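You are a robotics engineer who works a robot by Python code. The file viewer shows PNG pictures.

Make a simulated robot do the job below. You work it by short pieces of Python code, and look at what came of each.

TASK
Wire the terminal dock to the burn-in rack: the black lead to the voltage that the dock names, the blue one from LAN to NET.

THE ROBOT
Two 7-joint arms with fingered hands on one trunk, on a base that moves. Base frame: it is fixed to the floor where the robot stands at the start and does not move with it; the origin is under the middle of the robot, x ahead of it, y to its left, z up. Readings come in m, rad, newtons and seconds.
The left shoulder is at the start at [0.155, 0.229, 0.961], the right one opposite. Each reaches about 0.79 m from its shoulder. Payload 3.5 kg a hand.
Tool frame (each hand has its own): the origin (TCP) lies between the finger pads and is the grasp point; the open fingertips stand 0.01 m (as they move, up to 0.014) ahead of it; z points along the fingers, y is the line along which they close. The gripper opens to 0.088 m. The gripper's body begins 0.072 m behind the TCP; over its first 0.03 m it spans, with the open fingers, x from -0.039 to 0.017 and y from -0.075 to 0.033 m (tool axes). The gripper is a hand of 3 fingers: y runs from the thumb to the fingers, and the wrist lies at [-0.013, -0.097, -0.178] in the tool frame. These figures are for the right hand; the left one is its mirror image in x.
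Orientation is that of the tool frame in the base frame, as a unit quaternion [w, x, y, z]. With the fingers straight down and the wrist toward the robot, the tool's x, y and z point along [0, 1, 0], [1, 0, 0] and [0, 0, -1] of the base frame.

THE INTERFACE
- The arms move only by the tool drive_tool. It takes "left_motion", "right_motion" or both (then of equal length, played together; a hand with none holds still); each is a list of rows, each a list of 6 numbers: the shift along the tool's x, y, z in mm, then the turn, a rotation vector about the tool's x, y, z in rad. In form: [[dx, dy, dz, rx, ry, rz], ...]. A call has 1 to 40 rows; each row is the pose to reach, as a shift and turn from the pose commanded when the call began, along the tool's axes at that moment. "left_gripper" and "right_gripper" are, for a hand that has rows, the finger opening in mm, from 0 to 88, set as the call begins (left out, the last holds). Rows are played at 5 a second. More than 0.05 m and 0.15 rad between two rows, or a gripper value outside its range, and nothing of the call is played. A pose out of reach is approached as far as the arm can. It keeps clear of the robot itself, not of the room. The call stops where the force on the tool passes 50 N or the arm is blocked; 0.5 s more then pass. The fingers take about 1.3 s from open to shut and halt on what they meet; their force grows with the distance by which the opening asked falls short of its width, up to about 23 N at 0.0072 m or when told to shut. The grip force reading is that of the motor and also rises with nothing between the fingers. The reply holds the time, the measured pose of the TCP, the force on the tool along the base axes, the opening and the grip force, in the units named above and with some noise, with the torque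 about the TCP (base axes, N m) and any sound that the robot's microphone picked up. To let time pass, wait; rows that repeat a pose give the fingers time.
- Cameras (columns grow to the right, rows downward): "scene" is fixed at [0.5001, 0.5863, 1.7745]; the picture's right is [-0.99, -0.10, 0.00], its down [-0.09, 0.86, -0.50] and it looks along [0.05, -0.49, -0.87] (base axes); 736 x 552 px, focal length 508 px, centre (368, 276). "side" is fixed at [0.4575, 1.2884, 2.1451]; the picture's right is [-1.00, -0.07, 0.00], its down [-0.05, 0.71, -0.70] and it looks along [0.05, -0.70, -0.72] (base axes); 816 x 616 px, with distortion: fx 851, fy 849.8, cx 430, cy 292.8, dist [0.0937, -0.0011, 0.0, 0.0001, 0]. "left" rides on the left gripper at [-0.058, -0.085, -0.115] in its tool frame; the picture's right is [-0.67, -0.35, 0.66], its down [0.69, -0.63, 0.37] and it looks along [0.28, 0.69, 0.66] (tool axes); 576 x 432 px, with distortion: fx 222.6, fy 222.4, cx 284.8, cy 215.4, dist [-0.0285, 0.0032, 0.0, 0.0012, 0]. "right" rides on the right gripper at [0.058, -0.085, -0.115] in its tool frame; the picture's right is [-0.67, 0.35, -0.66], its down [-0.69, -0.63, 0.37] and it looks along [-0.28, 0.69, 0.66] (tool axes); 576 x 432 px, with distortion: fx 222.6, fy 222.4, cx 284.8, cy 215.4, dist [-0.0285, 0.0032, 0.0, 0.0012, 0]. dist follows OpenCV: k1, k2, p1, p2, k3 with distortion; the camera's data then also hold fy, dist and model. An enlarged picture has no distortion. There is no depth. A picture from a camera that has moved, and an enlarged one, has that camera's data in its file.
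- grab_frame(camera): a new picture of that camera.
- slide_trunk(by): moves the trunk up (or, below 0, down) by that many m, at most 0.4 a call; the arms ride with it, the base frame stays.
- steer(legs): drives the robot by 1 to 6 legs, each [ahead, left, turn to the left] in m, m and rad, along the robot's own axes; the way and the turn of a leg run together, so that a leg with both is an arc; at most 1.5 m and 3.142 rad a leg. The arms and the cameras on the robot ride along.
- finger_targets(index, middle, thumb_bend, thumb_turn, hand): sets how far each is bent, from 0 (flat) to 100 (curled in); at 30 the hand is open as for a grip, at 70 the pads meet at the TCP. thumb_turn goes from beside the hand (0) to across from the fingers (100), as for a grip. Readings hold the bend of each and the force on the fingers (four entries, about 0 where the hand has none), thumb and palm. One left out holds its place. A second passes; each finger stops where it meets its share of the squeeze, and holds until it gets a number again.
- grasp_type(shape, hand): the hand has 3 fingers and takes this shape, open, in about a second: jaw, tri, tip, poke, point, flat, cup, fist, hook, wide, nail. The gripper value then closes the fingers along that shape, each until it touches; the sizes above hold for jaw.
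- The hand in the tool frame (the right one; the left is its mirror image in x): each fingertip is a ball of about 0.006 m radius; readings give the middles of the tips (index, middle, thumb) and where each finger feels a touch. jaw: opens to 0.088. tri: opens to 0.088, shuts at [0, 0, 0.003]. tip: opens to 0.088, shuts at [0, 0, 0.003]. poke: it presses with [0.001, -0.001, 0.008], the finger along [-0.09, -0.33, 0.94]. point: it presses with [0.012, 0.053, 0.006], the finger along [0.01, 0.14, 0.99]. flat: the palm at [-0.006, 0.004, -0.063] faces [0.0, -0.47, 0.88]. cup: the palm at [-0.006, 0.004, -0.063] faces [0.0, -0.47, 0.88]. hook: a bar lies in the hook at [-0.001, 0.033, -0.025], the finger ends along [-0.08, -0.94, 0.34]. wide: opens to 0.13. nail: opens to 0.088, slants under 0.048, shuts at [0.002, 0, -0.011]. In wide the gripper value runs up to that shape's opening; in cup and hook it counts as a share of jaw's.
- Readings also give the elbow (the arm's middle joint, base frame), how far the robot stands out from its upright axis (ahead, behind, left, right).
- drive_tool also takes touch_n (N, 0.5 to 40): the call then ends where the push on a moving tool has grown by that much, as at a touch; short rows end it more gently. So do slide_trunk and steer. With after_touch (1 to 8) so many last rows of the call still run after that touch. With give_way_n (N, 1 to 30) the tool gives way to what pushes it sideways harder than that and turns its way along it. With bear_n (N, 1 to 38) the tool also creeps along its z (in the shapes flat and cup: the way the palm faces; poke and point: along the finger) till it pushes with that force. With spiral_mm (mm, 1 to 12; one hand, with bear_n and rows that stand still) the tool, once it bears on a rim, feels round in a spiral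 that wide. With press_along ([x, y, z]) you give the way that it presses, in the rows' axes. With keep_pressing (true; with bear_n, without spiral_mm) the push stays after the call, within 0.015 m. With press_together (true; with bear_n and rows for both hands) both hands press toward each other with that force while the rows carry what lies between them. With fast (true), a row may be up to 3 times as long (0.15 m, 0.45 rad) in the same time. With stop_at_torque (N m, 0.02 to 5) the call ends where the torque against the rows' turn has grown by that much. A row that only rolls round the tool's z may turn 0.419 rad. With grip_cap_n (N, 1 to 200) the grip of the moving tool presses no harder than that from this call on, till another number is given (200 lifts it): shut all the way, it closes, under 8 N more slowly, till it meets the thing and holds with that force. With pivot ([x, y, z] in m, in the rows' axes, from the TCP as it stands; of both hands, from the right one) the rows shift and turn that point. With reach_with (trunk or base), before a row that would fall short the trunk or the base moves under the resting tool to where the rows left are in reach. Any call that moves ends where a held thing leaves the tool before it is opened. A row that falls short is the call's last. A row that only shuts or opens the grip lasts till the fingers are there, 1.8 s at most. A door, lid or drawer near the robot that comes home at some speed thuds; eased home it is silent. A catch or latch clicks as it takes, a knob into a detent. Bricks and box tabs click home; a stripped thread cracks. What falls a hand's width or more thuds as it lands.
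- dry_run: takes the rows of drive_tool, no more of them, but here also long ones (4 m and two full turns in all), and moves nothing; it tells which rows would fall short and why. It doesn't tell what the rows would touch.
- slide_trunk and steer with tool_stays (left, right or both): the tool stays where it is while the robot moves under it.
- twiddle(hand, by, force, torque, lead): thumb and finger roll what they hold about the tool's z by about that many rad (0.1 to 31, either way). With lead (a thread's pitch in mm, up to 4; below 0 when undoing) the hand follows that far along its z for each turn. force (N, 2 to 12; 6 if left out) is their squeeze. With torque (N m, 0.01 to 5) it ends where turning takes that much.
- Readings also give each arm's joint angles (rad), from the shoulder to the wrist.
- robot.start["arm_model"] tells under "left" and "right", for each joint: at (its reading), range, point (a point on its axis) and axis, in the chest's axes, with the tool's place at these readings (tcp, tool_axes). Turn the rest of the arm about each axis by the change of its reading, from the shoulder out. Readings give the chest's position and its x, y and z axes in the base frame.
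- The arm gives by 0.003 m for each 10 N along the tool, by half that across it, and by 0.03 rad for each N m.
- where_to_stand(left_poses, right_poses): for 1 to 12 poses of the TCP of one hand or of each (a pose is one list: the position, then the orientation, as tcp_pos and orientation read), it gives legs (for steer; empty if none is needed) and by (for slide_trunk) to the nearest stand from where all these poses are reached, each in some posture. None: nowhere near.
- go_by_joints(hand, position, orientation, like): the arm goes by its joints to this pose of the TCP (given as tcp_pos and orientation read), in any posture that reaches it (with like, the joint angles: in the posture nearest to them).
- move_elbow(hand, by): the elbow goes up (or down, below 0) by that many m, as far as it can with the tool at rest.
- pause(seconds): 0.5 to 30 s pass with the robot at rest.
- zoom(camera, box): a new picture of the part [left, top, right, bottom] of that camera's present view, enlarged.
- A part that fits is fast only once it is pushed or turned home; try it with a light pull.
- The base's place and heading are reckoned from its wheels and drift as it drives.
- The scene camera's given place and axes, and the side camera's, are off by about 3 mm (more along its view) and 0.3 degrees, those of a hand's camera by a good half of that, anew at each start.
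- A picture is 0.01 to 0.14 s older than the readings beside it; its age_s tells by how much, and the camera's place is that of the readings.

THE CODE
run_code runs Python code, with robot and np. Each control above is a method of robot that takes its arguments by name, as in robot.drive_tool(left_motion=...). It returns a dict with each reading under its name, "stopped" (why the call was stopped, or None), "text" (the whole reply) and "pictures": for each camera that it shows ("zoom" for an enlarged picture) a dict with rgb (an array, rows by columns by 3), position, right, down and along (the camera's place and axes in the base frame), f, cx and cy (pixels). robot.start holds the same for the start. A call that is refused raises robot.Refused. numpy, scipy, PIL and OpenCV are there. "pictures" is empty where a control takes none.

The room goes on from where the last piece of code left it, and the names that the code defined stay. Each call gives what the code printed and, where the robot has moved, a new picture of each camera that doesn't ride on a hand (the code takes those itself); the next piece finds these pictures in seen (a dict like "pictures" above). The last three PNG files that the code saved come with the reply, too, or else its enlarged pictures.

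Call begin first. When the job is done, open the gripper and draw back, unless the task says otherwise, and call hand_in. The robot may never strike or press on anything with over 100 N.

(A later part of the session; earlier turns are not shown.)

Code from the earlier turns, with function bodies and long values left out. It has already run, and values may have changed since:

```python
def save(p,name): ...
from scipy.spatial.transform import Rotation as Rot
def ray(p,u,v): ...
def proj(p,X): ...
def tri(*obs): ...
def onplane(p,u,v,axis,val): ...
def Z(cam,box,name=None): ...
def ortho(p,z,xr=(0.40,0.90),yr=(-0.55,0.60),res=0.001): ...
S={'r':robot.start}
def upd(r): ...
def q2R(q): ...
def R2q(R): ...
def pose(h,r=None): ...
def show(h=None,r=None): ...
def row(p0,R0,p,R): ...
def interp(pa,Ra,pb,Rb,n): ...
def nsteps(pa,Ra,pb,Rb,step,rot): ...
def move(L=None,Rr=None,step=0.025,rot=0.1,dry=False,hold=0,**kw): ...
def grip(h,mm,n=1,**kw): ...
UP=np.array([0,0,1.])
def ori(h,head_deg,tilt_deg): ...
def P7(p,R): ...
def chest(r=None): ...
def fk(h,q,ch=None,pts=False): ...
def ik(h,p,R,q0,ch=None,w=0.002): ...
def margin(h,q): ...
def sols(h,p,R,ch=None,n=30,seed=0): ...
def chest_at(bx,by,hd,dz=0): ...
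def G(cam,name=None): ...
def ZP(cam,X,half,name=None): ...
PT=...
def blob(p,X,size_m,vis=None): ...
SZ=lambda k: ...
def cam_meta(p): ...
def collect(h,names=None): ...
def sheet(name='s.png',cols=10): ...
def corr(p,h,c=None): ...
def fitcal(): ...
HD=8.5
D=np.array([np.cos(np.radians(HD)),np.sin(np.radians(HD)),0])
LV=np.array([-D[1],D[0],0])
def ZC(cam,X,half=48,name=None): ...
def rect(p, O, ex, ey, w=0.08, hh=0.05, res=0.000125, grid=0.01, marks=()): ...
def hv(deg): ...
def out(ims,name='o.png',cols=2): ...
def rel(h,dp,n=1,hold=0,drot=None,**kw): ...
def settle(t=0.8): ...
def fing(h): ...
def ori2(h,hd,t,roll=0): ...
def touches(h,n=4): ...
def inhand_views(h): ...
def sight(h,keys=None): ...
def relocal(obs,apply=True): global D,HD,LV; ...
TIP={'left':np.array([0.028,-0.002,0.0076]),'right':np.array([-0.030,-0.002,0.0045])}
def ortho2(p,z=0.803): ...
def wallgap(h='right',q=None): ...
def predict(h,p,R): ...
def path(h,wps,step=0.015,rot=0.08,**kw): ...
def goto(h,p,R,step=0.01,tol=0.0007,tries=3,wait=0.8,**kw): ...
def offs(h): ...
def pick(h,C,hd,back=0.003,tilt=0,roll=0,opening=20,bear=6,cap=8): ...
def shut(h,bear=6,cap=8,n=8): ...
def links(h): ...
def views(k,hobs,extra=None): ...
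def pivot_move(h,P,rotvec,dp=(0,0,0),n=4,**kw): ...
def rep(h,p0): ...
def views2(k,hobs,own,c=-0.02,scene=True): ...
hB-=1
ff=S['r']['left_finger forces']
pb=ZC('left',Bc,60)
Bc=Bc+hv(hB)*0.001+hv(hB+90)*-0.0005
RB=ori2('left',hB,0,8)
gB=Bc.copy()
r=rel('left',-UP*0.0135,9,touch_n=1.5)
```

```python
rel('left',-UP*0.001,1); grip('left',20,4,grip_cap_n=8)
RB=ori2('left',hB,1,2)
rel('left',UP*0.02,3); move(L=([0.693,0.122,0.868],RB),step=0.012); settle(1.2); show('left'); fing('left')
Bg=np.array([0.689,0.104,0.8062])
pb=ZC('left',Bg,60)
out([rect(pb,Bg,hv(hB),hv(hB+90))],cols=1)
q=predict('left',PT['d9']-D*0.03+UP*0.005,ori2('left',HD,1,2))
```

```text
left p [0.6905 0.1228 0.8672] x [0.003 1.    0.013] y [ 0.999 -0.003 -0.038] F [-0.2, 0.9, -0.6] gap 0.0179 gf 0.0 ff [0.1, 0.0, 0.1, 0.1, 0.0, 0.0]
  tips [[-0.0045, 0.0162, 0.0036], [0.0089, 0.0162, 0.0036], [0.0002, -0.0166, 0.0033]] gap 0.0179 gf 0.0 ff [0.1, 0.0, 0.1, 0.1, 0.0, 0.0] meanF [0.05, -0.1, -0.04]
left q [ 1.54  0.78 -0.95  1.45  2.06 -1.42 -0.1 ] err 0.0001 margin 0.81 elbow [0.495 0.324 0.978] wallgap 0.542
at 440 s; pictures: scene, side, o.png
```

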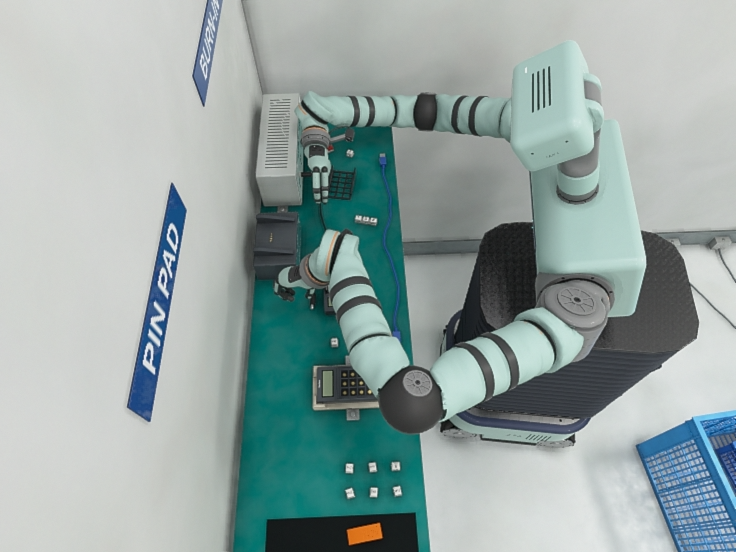

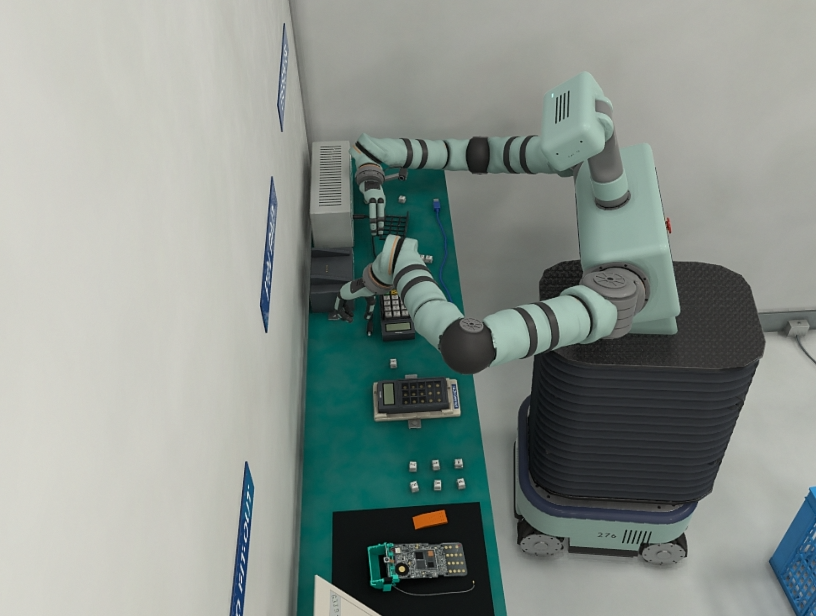

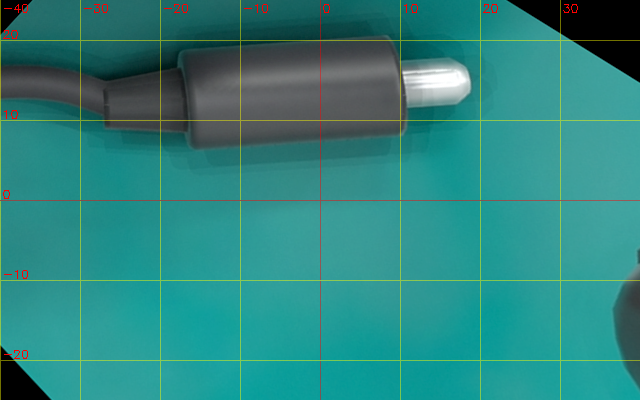

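```python
Bc=Bg+hv(hB)*-0.0035+hv(hB+90)*0.0135; hB+=3.5
RB=ori2('left',hB,1,2); gB=Bc-hv(hB)*0.0042+RB[:,1]*0.0008
move(L=([gB[0],gB[1],0.84],RB),step=0.01,left_gripper=15); settle(0.6)
goto('left',np.array([gB[0],gB[1],0.826]),RB,step=0.005,tol=0.0008,tries=3,touch_n=2); show('left'); print(gB)
r=rel('left',-UP*0.012,8,touch_n=1.5); settle(0.5); show('left'); fing('left'); offs('left')
c3=ZC('side',Bc+D*0.02,70,'z1.png'); pb=ZC('left',Bc,60); out([rect(pb,Bc,hv(hB),hv(hB+90))],cols=1)
```

```text
left p [0.6784 0.0971 0.8253] x [-0.058  0.998  0.021] y [ 0.998  0.058 -0.039] F [-0.4, 0.6, 0.3] gap 0.0154 gf 0.0 ff [0.0, 0.1, 0.0, 0.0, 0.1, 0.0]
[0.6765 0.0964 0.8062]
STOPPED: stopped in row 8 (left hand): the force on the tool changed by as much as was asked; the c
left p [0.6778 0.0957 0.8153] x [-0.058  0.998  0.021] y [ 0.998  0.058 -0.039] F [0.8, -0.4, -0.7] gap 0.0151 gf 0.1 ff [0.0, 0.0, 0.1, 0.0, 0.3, 0.0]
  tips [[-0.0055, 0.0136, 0.0034], [0.0089, 0.0139, 0.0038], [-0.0002, -0.0141, 0.0023]] gap 0.0151 gf 0.1 ff [0.0, 0.0, 0.1, 0.0, 0.3, 0.0] meanF [0.19, 0.25, -0.23]
   [None, None, [-2.6, -18.4, -28.6]] gf 0.1 [0.0, 0.0, 0.1, 0.0, 0.3, 0.0]
at 450 s; pictures: scene, side, z1.png, o.png
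```

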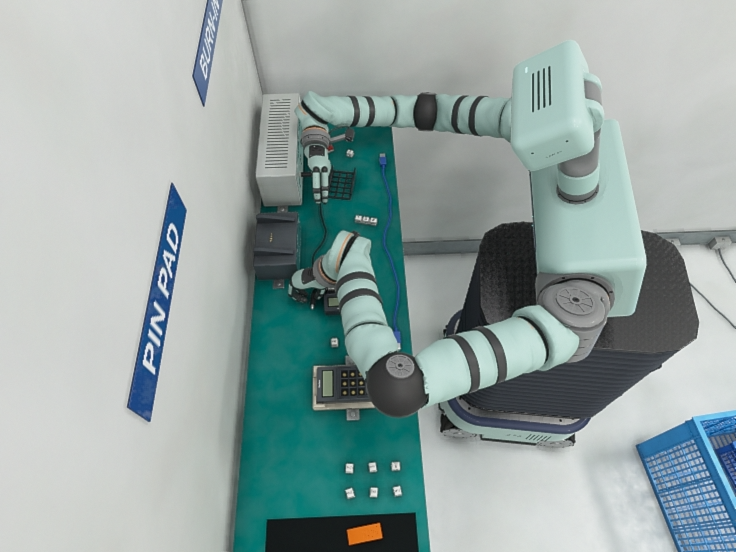

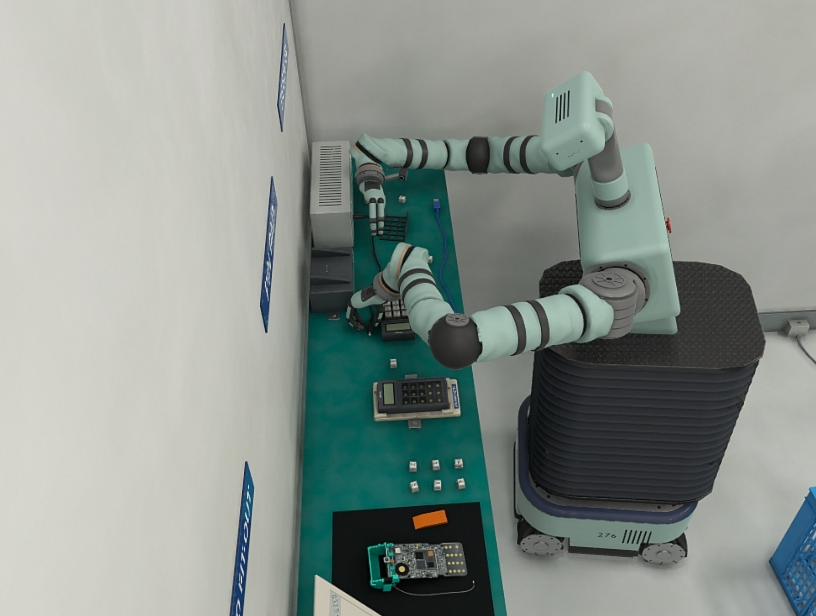

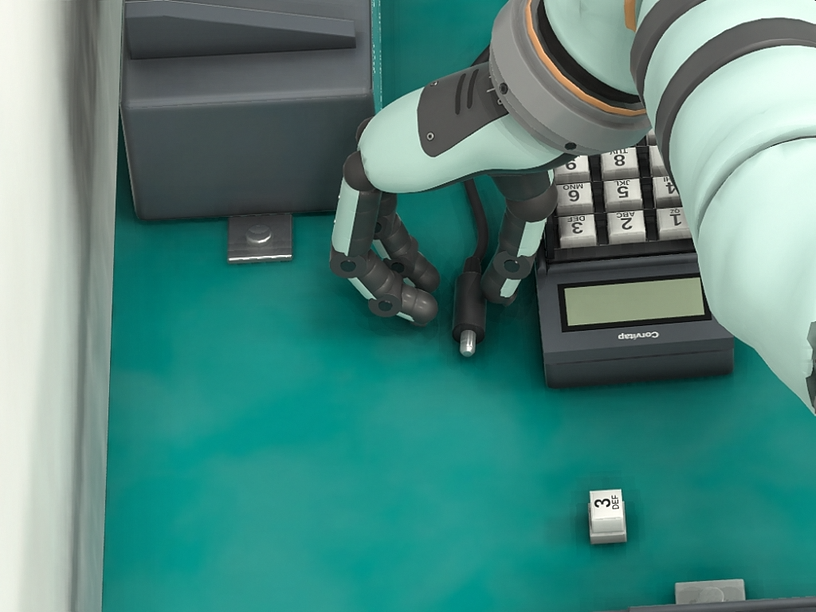

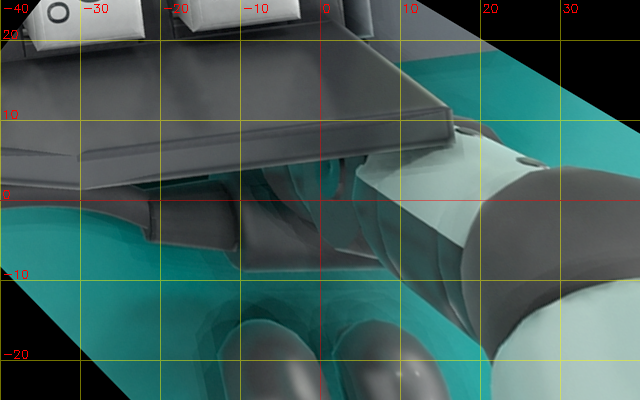

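```python
p,R=pose('left'); ax=R[:,0]; yv=R[:,1].copy(); yv[2]=0
rel('left',-UP*0.002+yv*0.0005,3,drot=ax*np.radians(5),touch_n=2); show('left'); offs('left')
rel('left',yv*0.009,6,touch_n=3); show('left'); offs('left')
rel('left',-UP*0.001,3,drot=-ax*np.radians(5.5),touch_n=3); settle(0.5); show('left'); offs('left')
c3=ZC('side',Bc+D*0.02,70,'z1.png'); pb=ZC('left',Bc,60); out([rect(pb,Bc,hv(hB),hv(hB+90))],cols=1)
print((pose('left')[0]-Bc)@np.stack([hv(hB),hv(hB+90),UP],1))
```

```text
left p [0.6765 0.0965 0.8115] x [-0.065  0.998  0.027] y [ 0.99   0.068 -0.121] F [1.0, 0.3, -0.3] gap 0.0159 gf 0.0 ff [0.0, 0.0, 0.1, 0.0, 0.0, 0.1]
  no touch
STOPPED: stopped in row 6 (left hand): the force on the tool changed by as much as was asked; the c
left p [0.6856 0.0971 0.8144] x [-0.065  0.998  0.027] y [ 0.99   0.068 -0.121] F [-0.2, -0.7, 2.3] gap 0.0146 gf 0.1 ff [0.0, 0.0, 0.0, 0.0, 1.9, 0.1]
STOPPED stopped in row 6 (left hand): the force on the tool changed by as much as was asked; the commanded pose now lies on the row's line, as far along as the tool got
   [None, None, [-0.2, 4.3, 3.6]] gf 0.1 [0.0, 0.0, 0.0, 0.0, 1.9, 0.1]
left p [0.6861 0.096  0.8131] x [-0.058  0.998  0.021] y [ 0.998  0.058 -0.028] F [-2.0, 0.7, 2.6] gap 0.0147 gf 0.0 ff [0.0, 0.0, 0.0, 0.0, 3.3, 0.1]
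   [None, None, [0.3, 3.8, 2.2]] gf 0.0 [0.0, 0.0, 0.0, 0.0, 3.3, 0.1]
[-0.0051 -0.0103  0.0069]
at 455 s; pictures: scene, side, z1.png, o.png
```

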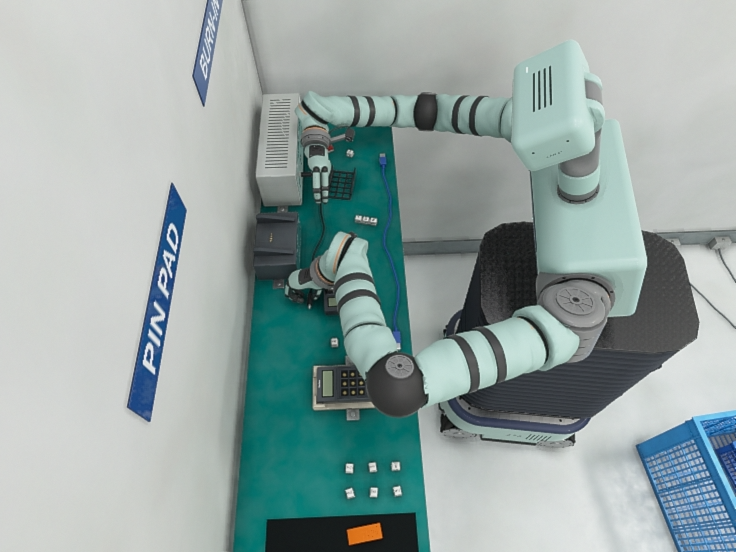

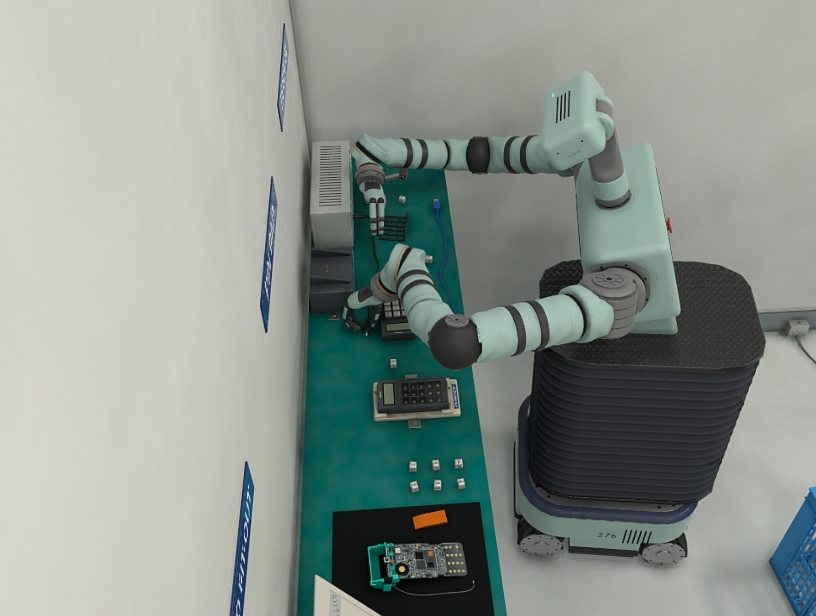

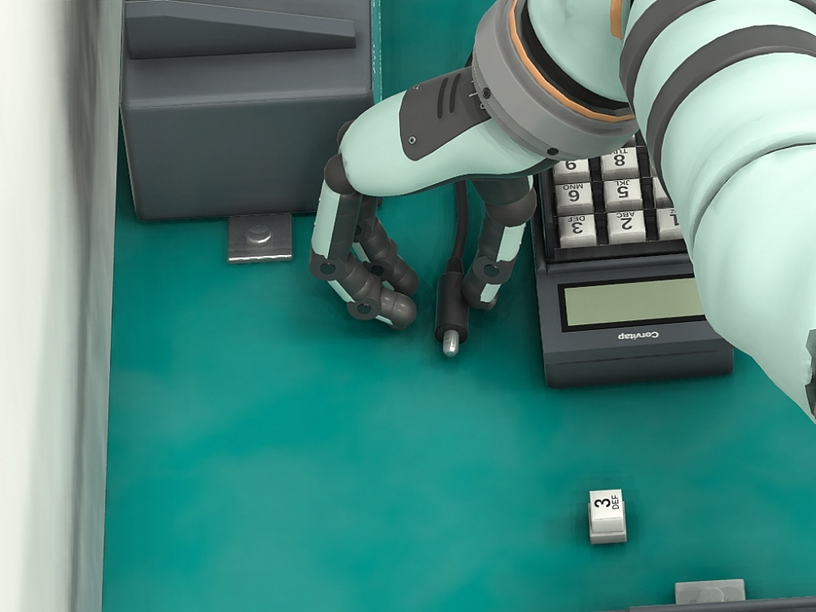

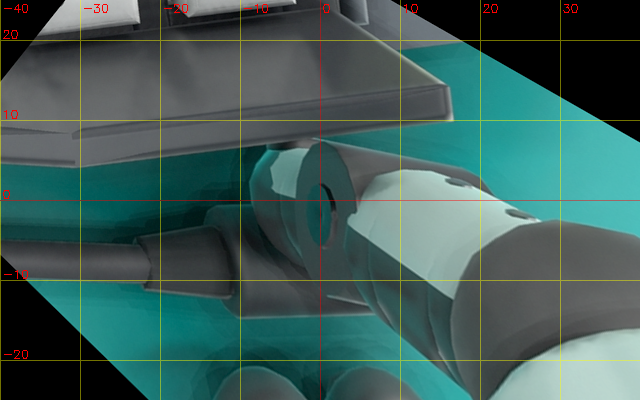

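```python
rel('left',-yv*0.003+hv(hB)*0.0005,2,hold=1); show('left'); offs('left')
r=upd(robot.drive_tool(left_motion=[[0]*6]*10,bear_n=6)); show('left'); offs('left')
pb=ZC('left',Bc,60); c3=ZC('side',Bc+D*0.02,70,'z1.png')
out([rect(pb,Bc,hv(hB),hv(hB+90))],cols=1)
print((pose('left')[0]-Bc)@np.stack([hv(hB),hv(hB+90),UP],1))
```

```text
left p [0.6829 0.0964 0.8122] x [-0.059  0.998  0.019] y [ 0.998  0.06  -0.026] F [-0.9, -0.1, 1.5] gap 0.0147 gf 0.1 ff [0.0, 0.1, 0.0, 0.1, 1.7, 0.1]
   [None, None, [-0.1, 4.0, 2.9]] gf 0.1 [0.0, 0.1, 0.0, 0.1, 1.7, 0.1]
left p [0.6842 0.0967 0.8092] x [-0.061  0.998  0.018] y [ 0.998  0.061 -0.022] F [0.2, 0.0, 4.0] gap 0.0147 gf 0.0 ff [4.0, 0.1, 0.0, 0.0, 0.0, 0.1]
   [[-2.8, 0.5, 6.6], None, None] gf 0.0 [4.0, 0.1, 0.0, 0.0, 0.0, 0.1]
[-0.0043 -0.0085  0.003 ]
at 457 s; pictures: scene, side, z1.png, o.png
```

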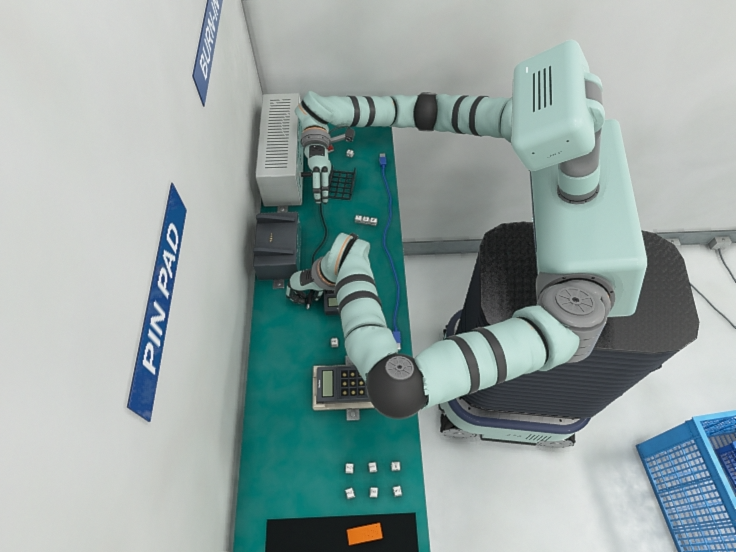

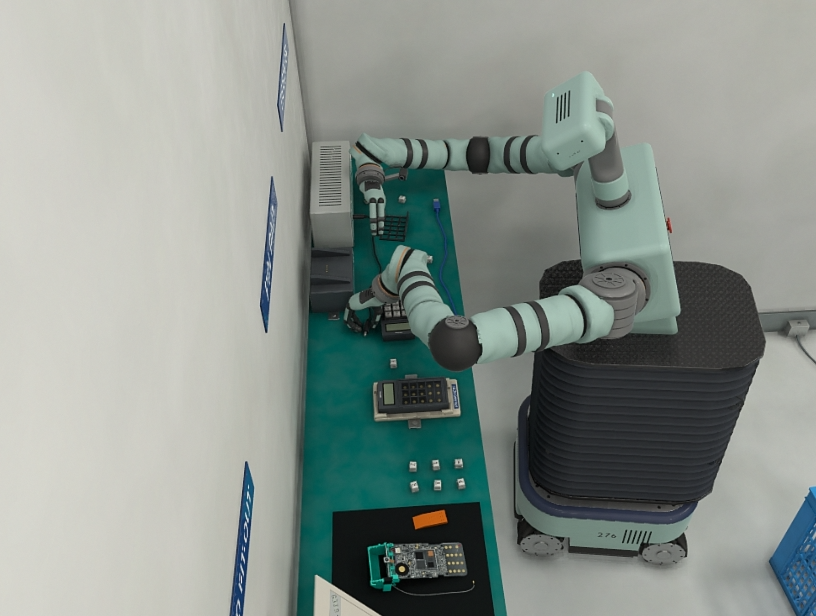

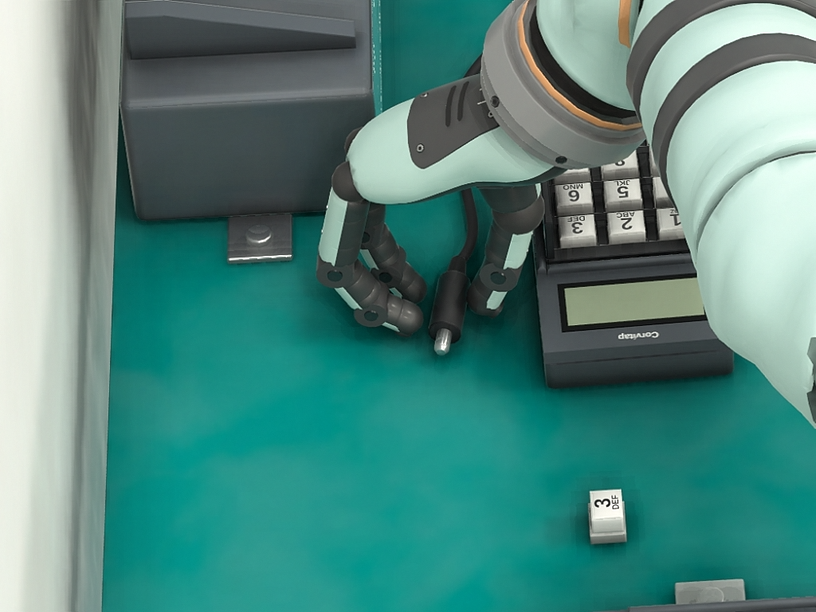

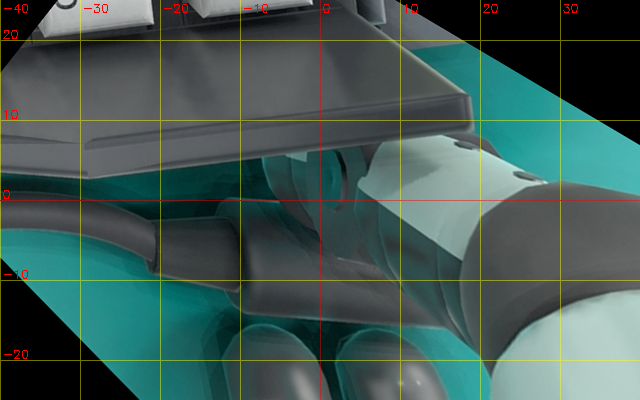

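```python
shut('left',n=9); t_grip=S['r']['time']
rel('left',UP*0.012+D*0.001,2); offs('left')
RL=ori2('left',HD,1,1.5)
TIP['left']=np.array([0.027,-0.001,0.006])
tl=PT['d9']-D*0.007-RL@TIP['left']
if S['r']['left_finger_force']>6 and S['r'].get('left_touch') is not None:
    path('left',[([0.682,0.10,0.858],None),([0.678,0.095,0.862],RL),(tl-D*0.002+UP*0.018,RL),(tl+UP*0.002,RL)],step=0.02,rot=0.13)
    settle(0.8); show('left'); offs('left'); print(tl, S['r']['time']-t_grip); links('left')
def views3(k,hobs,own,c=-0.01,cam='side'):
    X=PT[k]; a2=ZC(hobs,X+D*c,48); a3=ZC(cam,X+D*c,68 if cam=='side' else 61); a1=ZC(own,X+D*(c-0.02),60)
    kw=dict(w=0.08,hh=0.044,res=0.0001,grid=0.005)
    out([rect(a2,X+D*c,D,UP,**kw),rect(a3,X+D*c,D,LV,**kw),rect(a1,X+D*(c-0.01),D,LV,**kw)],cols=1)
    for a in(a2,a3,a1): print((a['position']-X)@np.stack([D,LV,UP],1))
views3('d9','right','left')
```

```text
None
left p [0.6837 0.0963 0.8091] x [-0.061  0.998  0.018] y [ 0.998  0.061 -0.022] F [0.9, -0.4, 6.8] gap 0.0075 gf 8.2 ff [8.8, 3.4, 0.0, 0.1, 7.9, 0.0]
  tips [[-0.0052, 0.009, 0.0025], [0.0104, 0.0088, 0.0039], [-0.0004, -0.0111, 0.0022]] gap 0.0075 gf 8.2 ff [8.8, 3.4, 0.0, 0.1, 7.9, 0.0] meanF [1.4, -0.07, 5.49]
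   [[-0.1, -0.6, 4.2], [-0.1, -3.6, -0.1], [-0.3, 5.9, 1.3]] gf 8.2 [8.8, 3.4, 0.0, 0.1, 7.9, 0.0]
   [[0.4, -3.6, 1.2], [-0.4, -4.3, 0.8], [0.9, 4.9, 0.6]] gf 7.7 [4.3, 2.9, 0.0, 0.0, 7.5, 0.0]
left p [0.6824 0.019  0.8445] x [0.988 0.153 0.018] y [ 0.154 -0.988 -0.027] F [-0.4, -0.1, -0.1] gap 0.0055 gf 7.8 ff [4.0, 3.1, 0.1, 0.1, 7.1, 0.1]
   [[0.2, -4.2, 2.1], [-1.3, -3.4, 0.2], [1.0, 5.0, 1.3]] gf 7.8 [4.0, 3.1, 0.1, 0.1, 7.1, 0.1]
[0.6829 0.019  0.8426] 5.7999999999999545
left q [ 1.7   0.87 -1.22  1.5   2.16 -1.19 -0.18] elbow [0.4926, 0.3365, 1.0269] fore [0.569 0.274 1.027] wrist [0.675 0.112 1.029] wallgap 0.543
[-0.1159 -0.258   0.0969]
[-0.0716  1.2876  1.308 ]
[-0.0946  0.077   0.1236]
at 465 s; pictures: scene, side, o.png
```

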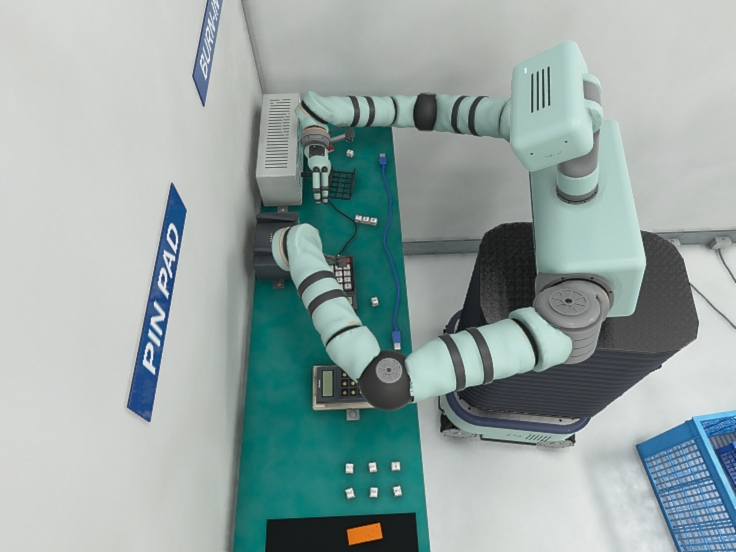

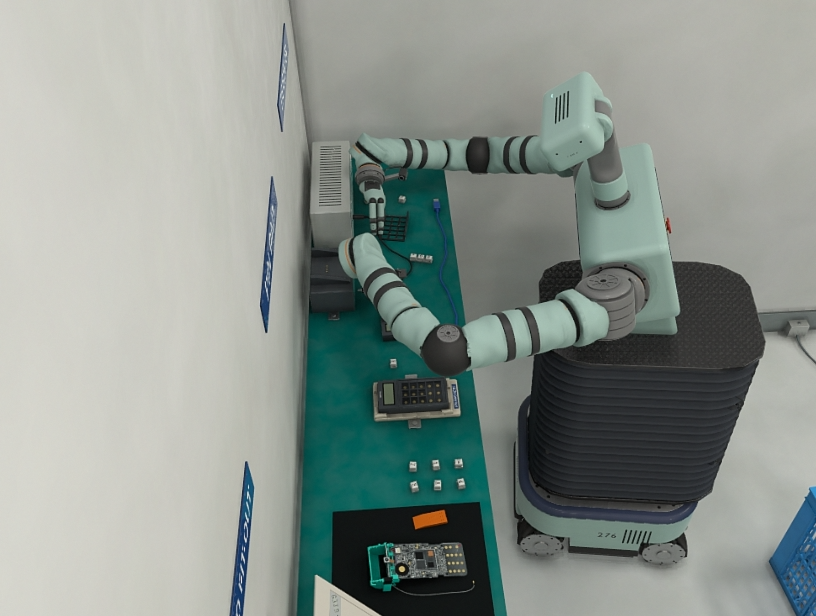

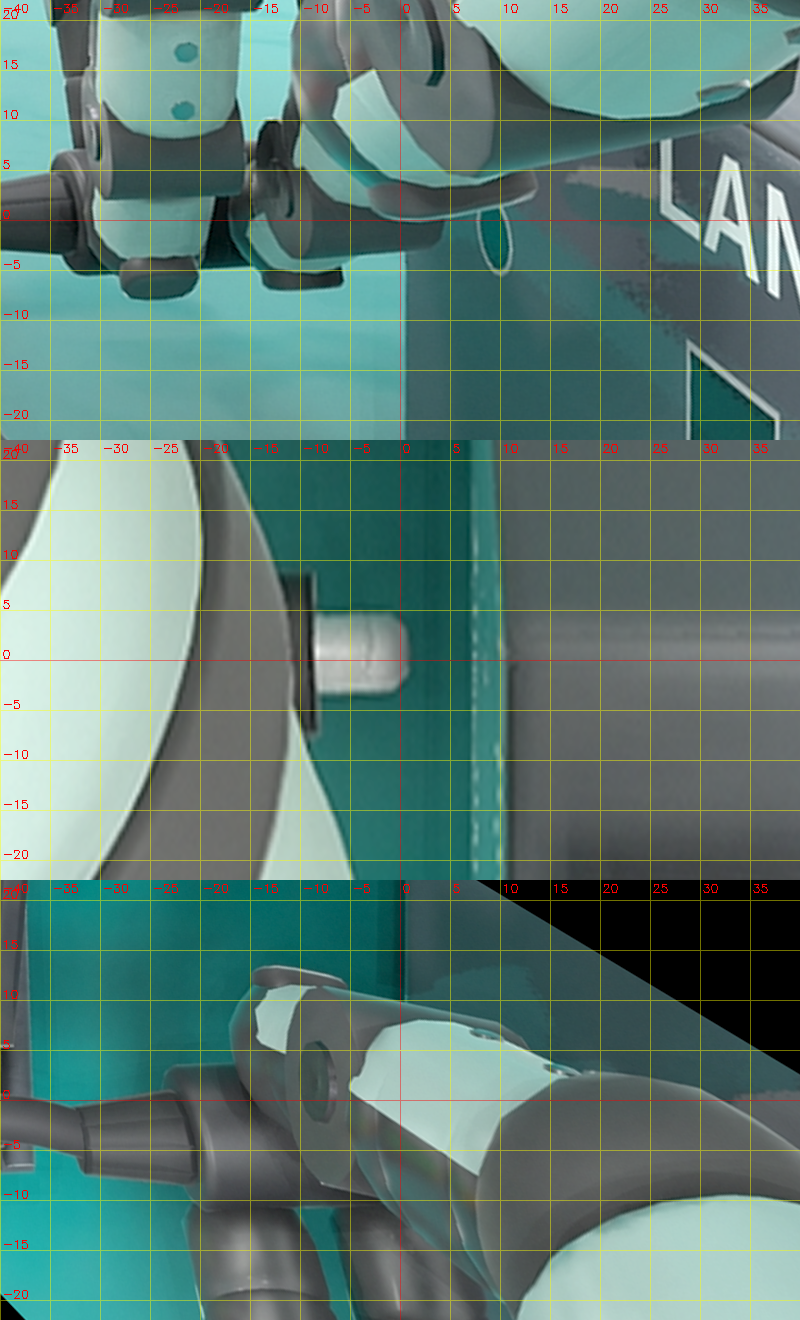

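```python
pl,Rl=pose('left'); pr,Rr_=pose('right')
Rl2=Rot.from_rotvec(LV*np.radians(1.0)).as_matrix()@Rl
Rr2=Rot.from_euler('z',-10,degrees=True).as_matrix()@Rr_
move(L=(pl-UP*0.003-LV*0.0004+D*0.003,Rl2),Rr=(pr+D*0.014+UP*0.012-LV*0.01,Rr2),step=0.006,rot=0.05); settle(0.8)
show(); offs('left'); print((pose('left')[0]-pl)@np.stack([D,LV,UP],1)*1000, S['r']['time']-t_grip)
views3('d9','right','left')
```

```text
left p [0.6867 0.0186 0.8421] x [ 0.988  0.152 -0.004] y [ 0.151 -0.988 -0.03 ] F [-0.9, 0.5, 1.0] gap 0.0055 gf 8.0 ff [3.9, 3.1, 0.0, 0.0, 7.0, 0.1]
right p [ 0.6902 -0.1085  0.9129] x [-1.     0.029  0.002] y [0.024 0.768 0.64 ] F [1.0, 0.3, 0.1] gap 0.0044 gf 0.0 ff [0.1, 0.1, 0.0, 0.0, 0.0, 0.0]
   [[-1.0, -4.2, 1.5], [-1.5, -3.8, -0.7], [0.9, 4.3, 1.5]] gf 8.0 [3.9, 3.1, 0.0, 0.0, 7.0, 0.1]
[ 4.1954 -1.0242 -2.4   ] 7.899999999999977
[-0.1259 -0.2566  0.1095]
[-0.0716  1.2876  1.308 ]
[-0.0889  0.0756  0.1219]
at 467 s; pictures: scene, side, o.png
```

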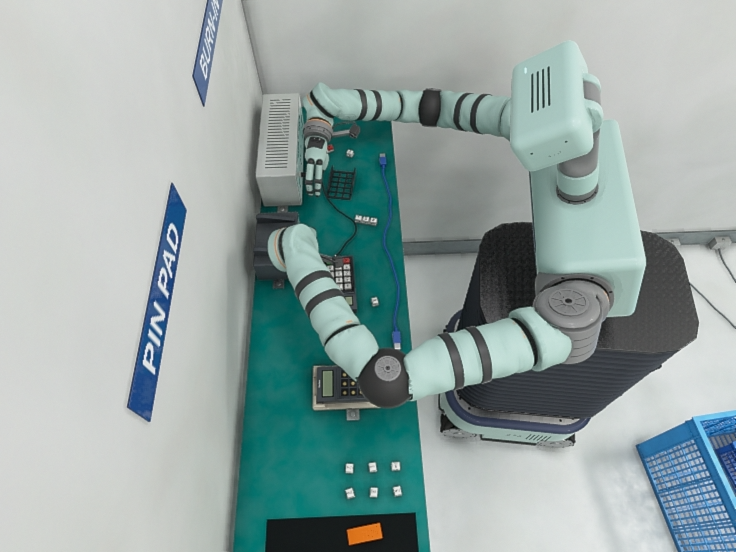

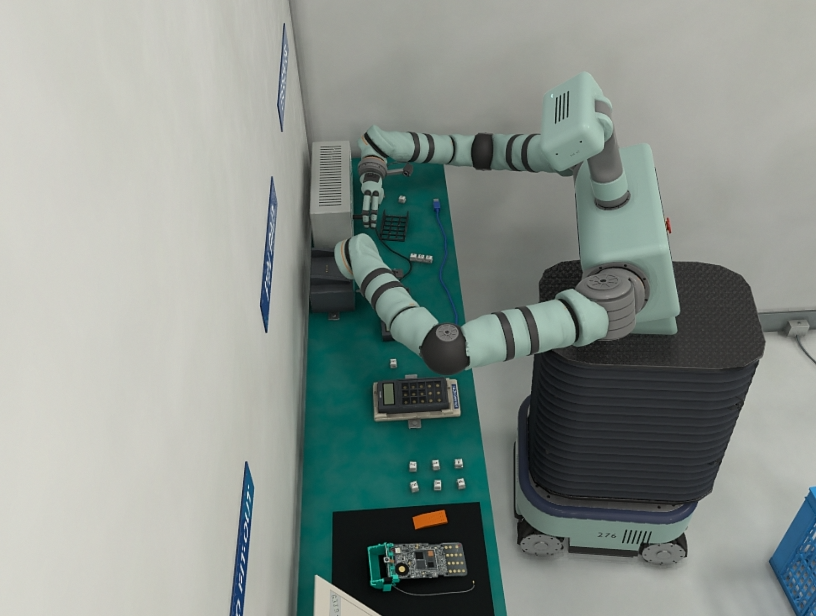

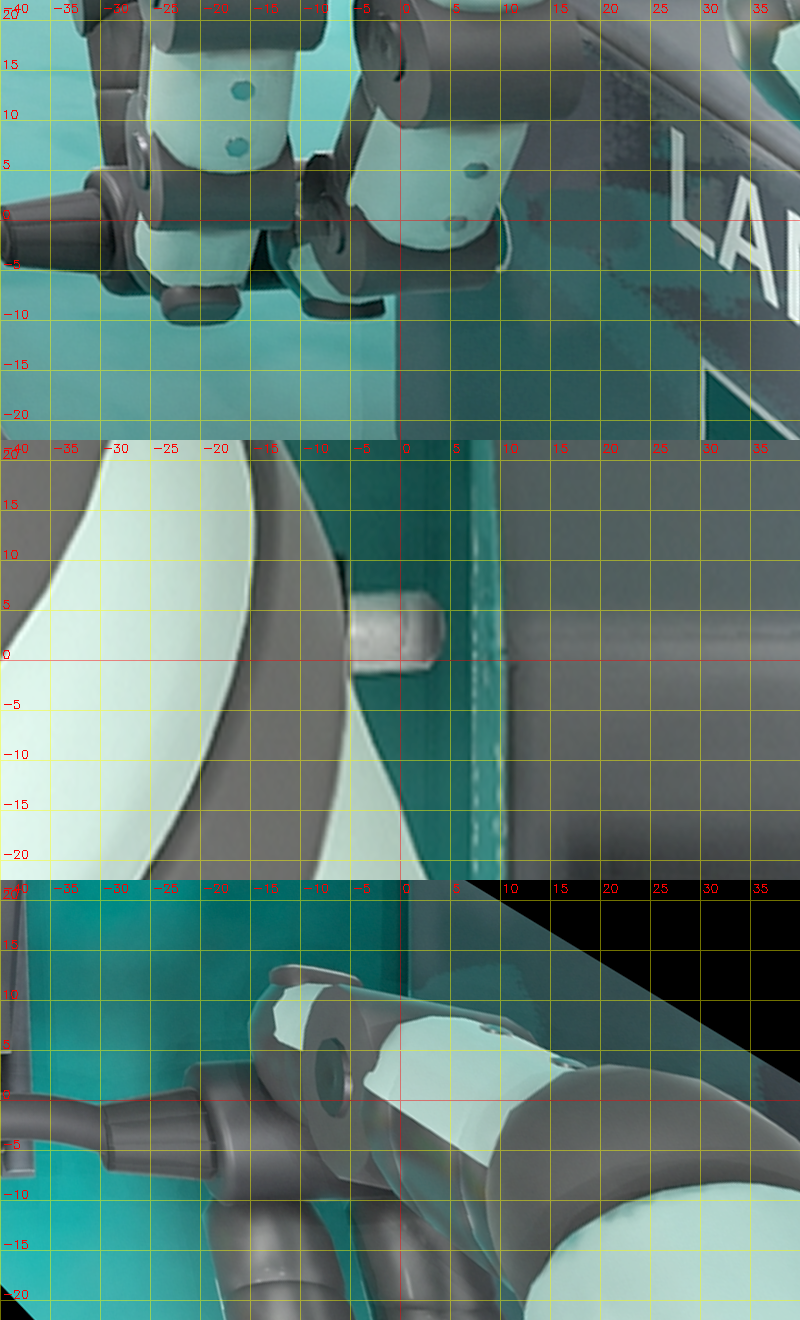

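```python
import inspect
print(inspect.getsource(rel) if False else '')
h='left'
show(h); fing(h)
p0=pose(h)[0].copy()
rel(h,-UP*0.001-LV*0.0004,1)
show(h); print(offs(h))
rel(h,D*0.011,6,touch_n=4.5)
show(h); fing(h); print(offs(h))
p1=pose(h)[0]
print('moved',(p1-p0)@D*1000,(p1-p0)@LV*1000,(p1-p0)[2]*1000, S['r'].get('stopped'))
print(S['r']['text'][:600])
views3('d9','right','left')
```

```text
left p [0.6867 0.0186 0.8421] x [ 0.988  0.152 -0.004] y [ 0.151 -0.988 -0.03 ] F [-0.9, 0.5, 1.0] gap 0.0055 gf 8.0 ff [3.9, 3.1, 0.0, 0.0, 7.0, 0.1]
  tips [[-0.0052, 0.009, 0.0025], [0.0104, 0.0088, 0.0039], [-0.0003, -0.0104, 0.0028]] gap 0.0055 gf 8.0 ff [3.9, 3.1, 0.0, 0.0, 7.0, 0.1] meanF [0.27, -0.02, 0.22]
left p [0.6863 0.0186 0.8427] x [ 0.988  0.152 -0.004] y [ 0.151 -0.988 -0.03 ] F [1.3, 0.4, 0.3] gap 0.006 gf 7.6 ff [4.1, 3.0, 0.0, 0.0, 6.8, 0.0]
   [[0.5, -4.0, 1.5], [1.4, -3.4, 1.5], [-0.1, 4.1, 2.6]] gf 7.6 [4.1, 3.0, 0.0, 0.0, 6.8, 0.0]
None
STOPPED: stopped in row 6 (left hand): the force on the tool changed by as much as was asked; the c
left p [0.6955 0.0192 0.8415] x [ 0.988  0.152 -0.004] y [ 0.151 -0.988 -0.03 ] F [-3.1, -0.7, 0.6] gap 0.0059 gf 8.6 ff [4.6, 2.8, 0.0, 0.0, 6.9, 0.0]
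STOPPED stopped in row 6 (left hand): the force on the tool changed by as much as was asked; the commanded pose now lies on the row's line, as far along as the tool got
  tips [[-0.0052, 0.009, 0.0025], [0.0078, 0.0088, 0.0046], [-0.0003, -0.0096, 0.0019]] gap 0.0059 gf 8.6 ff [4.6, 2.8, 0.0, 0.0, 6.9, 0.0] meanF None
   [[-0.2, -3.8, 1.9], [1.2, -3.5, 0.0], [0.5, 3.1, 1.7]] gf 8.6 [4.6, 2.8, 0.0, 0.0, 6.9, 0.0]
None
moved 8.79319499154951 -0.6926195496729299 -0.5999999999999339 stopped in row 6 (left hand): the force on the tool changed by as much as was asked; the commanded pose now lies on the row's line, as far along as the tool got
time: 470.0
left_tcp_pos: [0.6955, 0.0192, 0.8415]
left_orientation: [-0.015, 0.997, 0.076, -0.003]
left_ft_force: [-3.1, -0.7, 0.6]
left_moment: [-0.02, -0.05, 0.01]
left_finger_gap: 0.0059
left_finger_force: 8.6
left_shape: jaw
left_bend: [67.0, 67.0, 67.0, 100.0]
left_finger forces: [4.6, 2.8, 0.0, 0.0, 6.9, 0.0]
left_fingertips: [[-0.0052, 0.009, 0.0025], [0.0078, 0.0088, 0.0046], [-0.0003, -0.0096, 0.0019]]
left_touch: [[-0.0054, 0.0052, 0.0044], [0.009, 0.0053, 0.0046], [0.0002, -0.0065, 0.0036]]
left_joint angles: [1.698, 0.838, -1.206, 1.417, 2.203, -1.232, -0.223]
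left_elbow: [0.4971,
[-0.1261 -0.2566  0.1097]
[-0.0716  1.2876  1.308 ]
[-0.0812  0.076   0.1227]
at 470 s; pictures: scene, side, o.png
```

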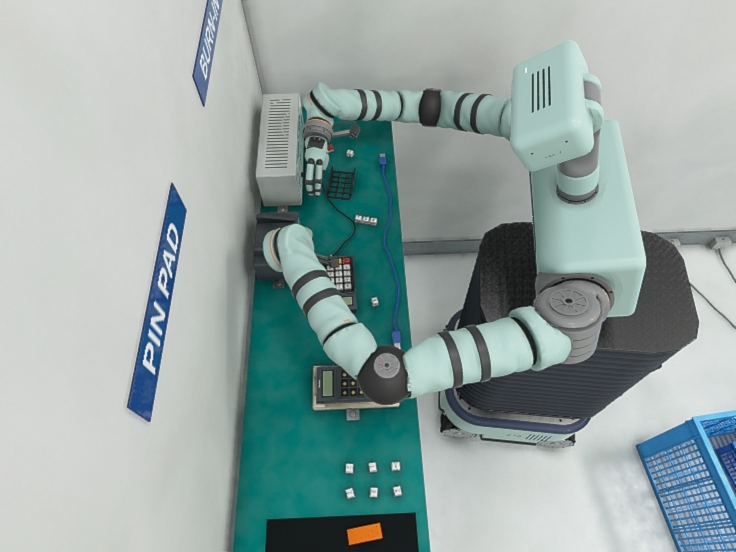

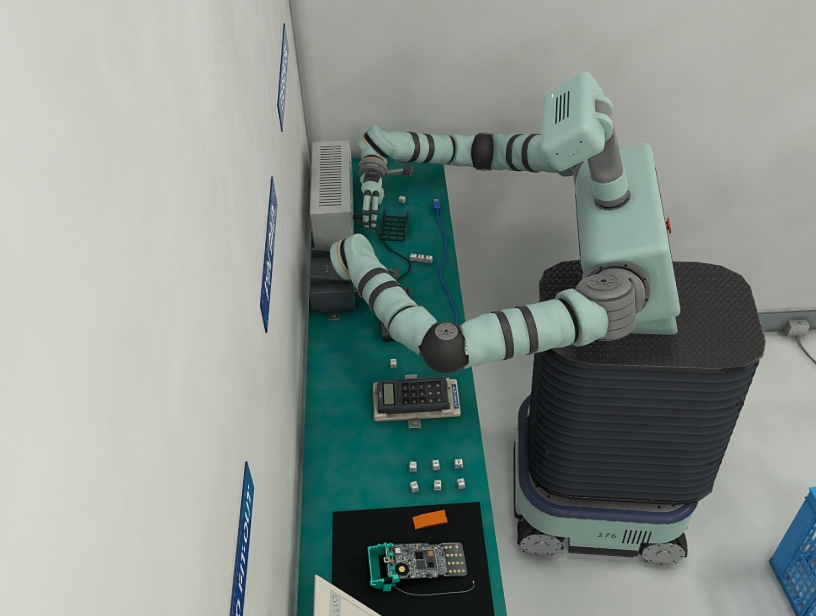

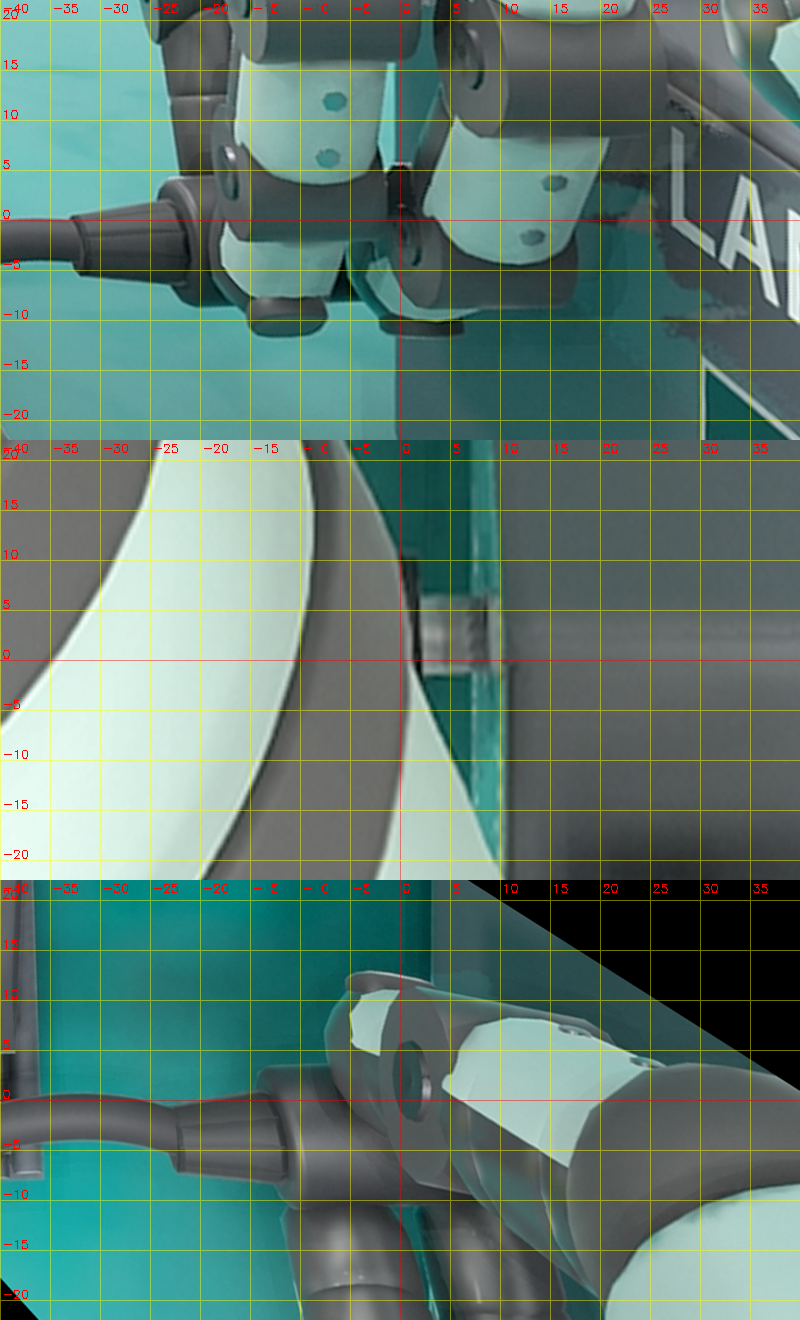

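```python
p=ZC('side',PT['d9']-D*0.008,0.025,'a.png') if False else None
```

```text
at 470 s; pictures: none, as the robot has not moved
```

```python
X=PT['d9']
a=ZC('side',X,50); b=ZC('scene',X,40); c=ZC('left',X-D*0.01,80); d=ZC('right',X,60)
kw=dict(w=0.05,hh=0.04,res=0.0001,grid=0.005)
out([rect(a,X,D,LV,**kw),rect(b,X,D,LV,**kw),rect(c,X-D*0.01,D,LV,**kw),rect(d,X,D,UP,**kw)])
print(S['r']['time'] if 'time' in S['r'] else '')
```

```text
470.0
at 470 s; pictures: o.png
```

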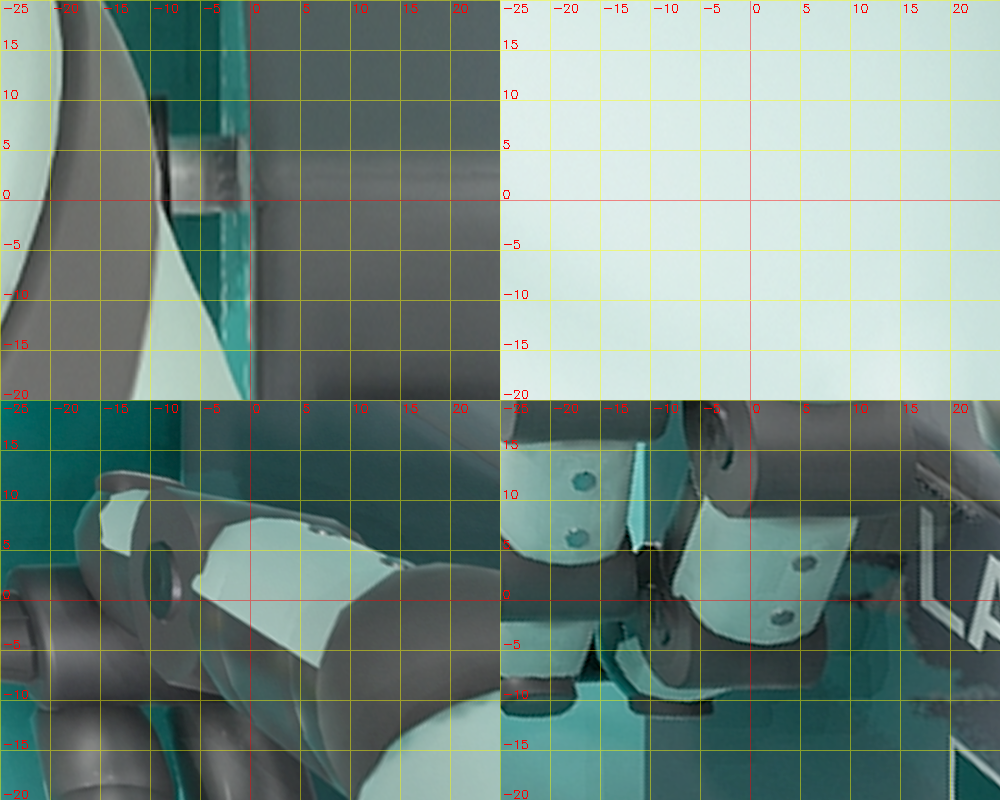

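```python
h='left'
grip(h,24,4); settle(0.5); show(h)
X=PT['d9']
Rg=ori2(h,HD,15,0)
pg=X-D*0.0245+LV*(-0.0005)
print(pose(h)[0],pg, (pose(h)[0]-X)@np.stack([D,LV,UP],1))
try: print(predict(h,pg,Rg))
except Exception as e: print(e)
a=ZC('side',X,50); c=ZC('left',X-D*0.02,80); d=ZC('right',X-D*0.02,60)
kw=dict(w=0.08,hh=0.044,res=0.0001,grid=0.005)
out([rect(d,X-D*0.02,D,UP,**kw),rect(a,X-D*0.02,D,LV,**kw),rect(c,X-D*0.02,D,LV,**kw)],cols=1)
```

```text
left p [0.6952 0.0201 0.8416] x [ 0.988  0.152 -0.004] y [ 0.151 -0.988 -0.03 ] F [0.3, 0.0, -0.2] gap 0.0233 gf 0.0 ff [0.0, 0.0, 0.1, 0.0, 0.0, 0.0]
[0.6952 0.0201 0.8416] [0.6923 0.021  0.8371] [-0.0218 -0.0018  0.0045]
left q [ 1.63  0.92 -1.19  1.65  1.82 -1.03 -0.15] err 0.0000 margin 0.86 elbow [0.485 0.351 1.013] wallgap 0.546
[ 1.6343  0.9181 -1.1899  1.6548  1.8177 -1.0323 -0.1545]
at 472 s; pictures: scene, side, o.png
```

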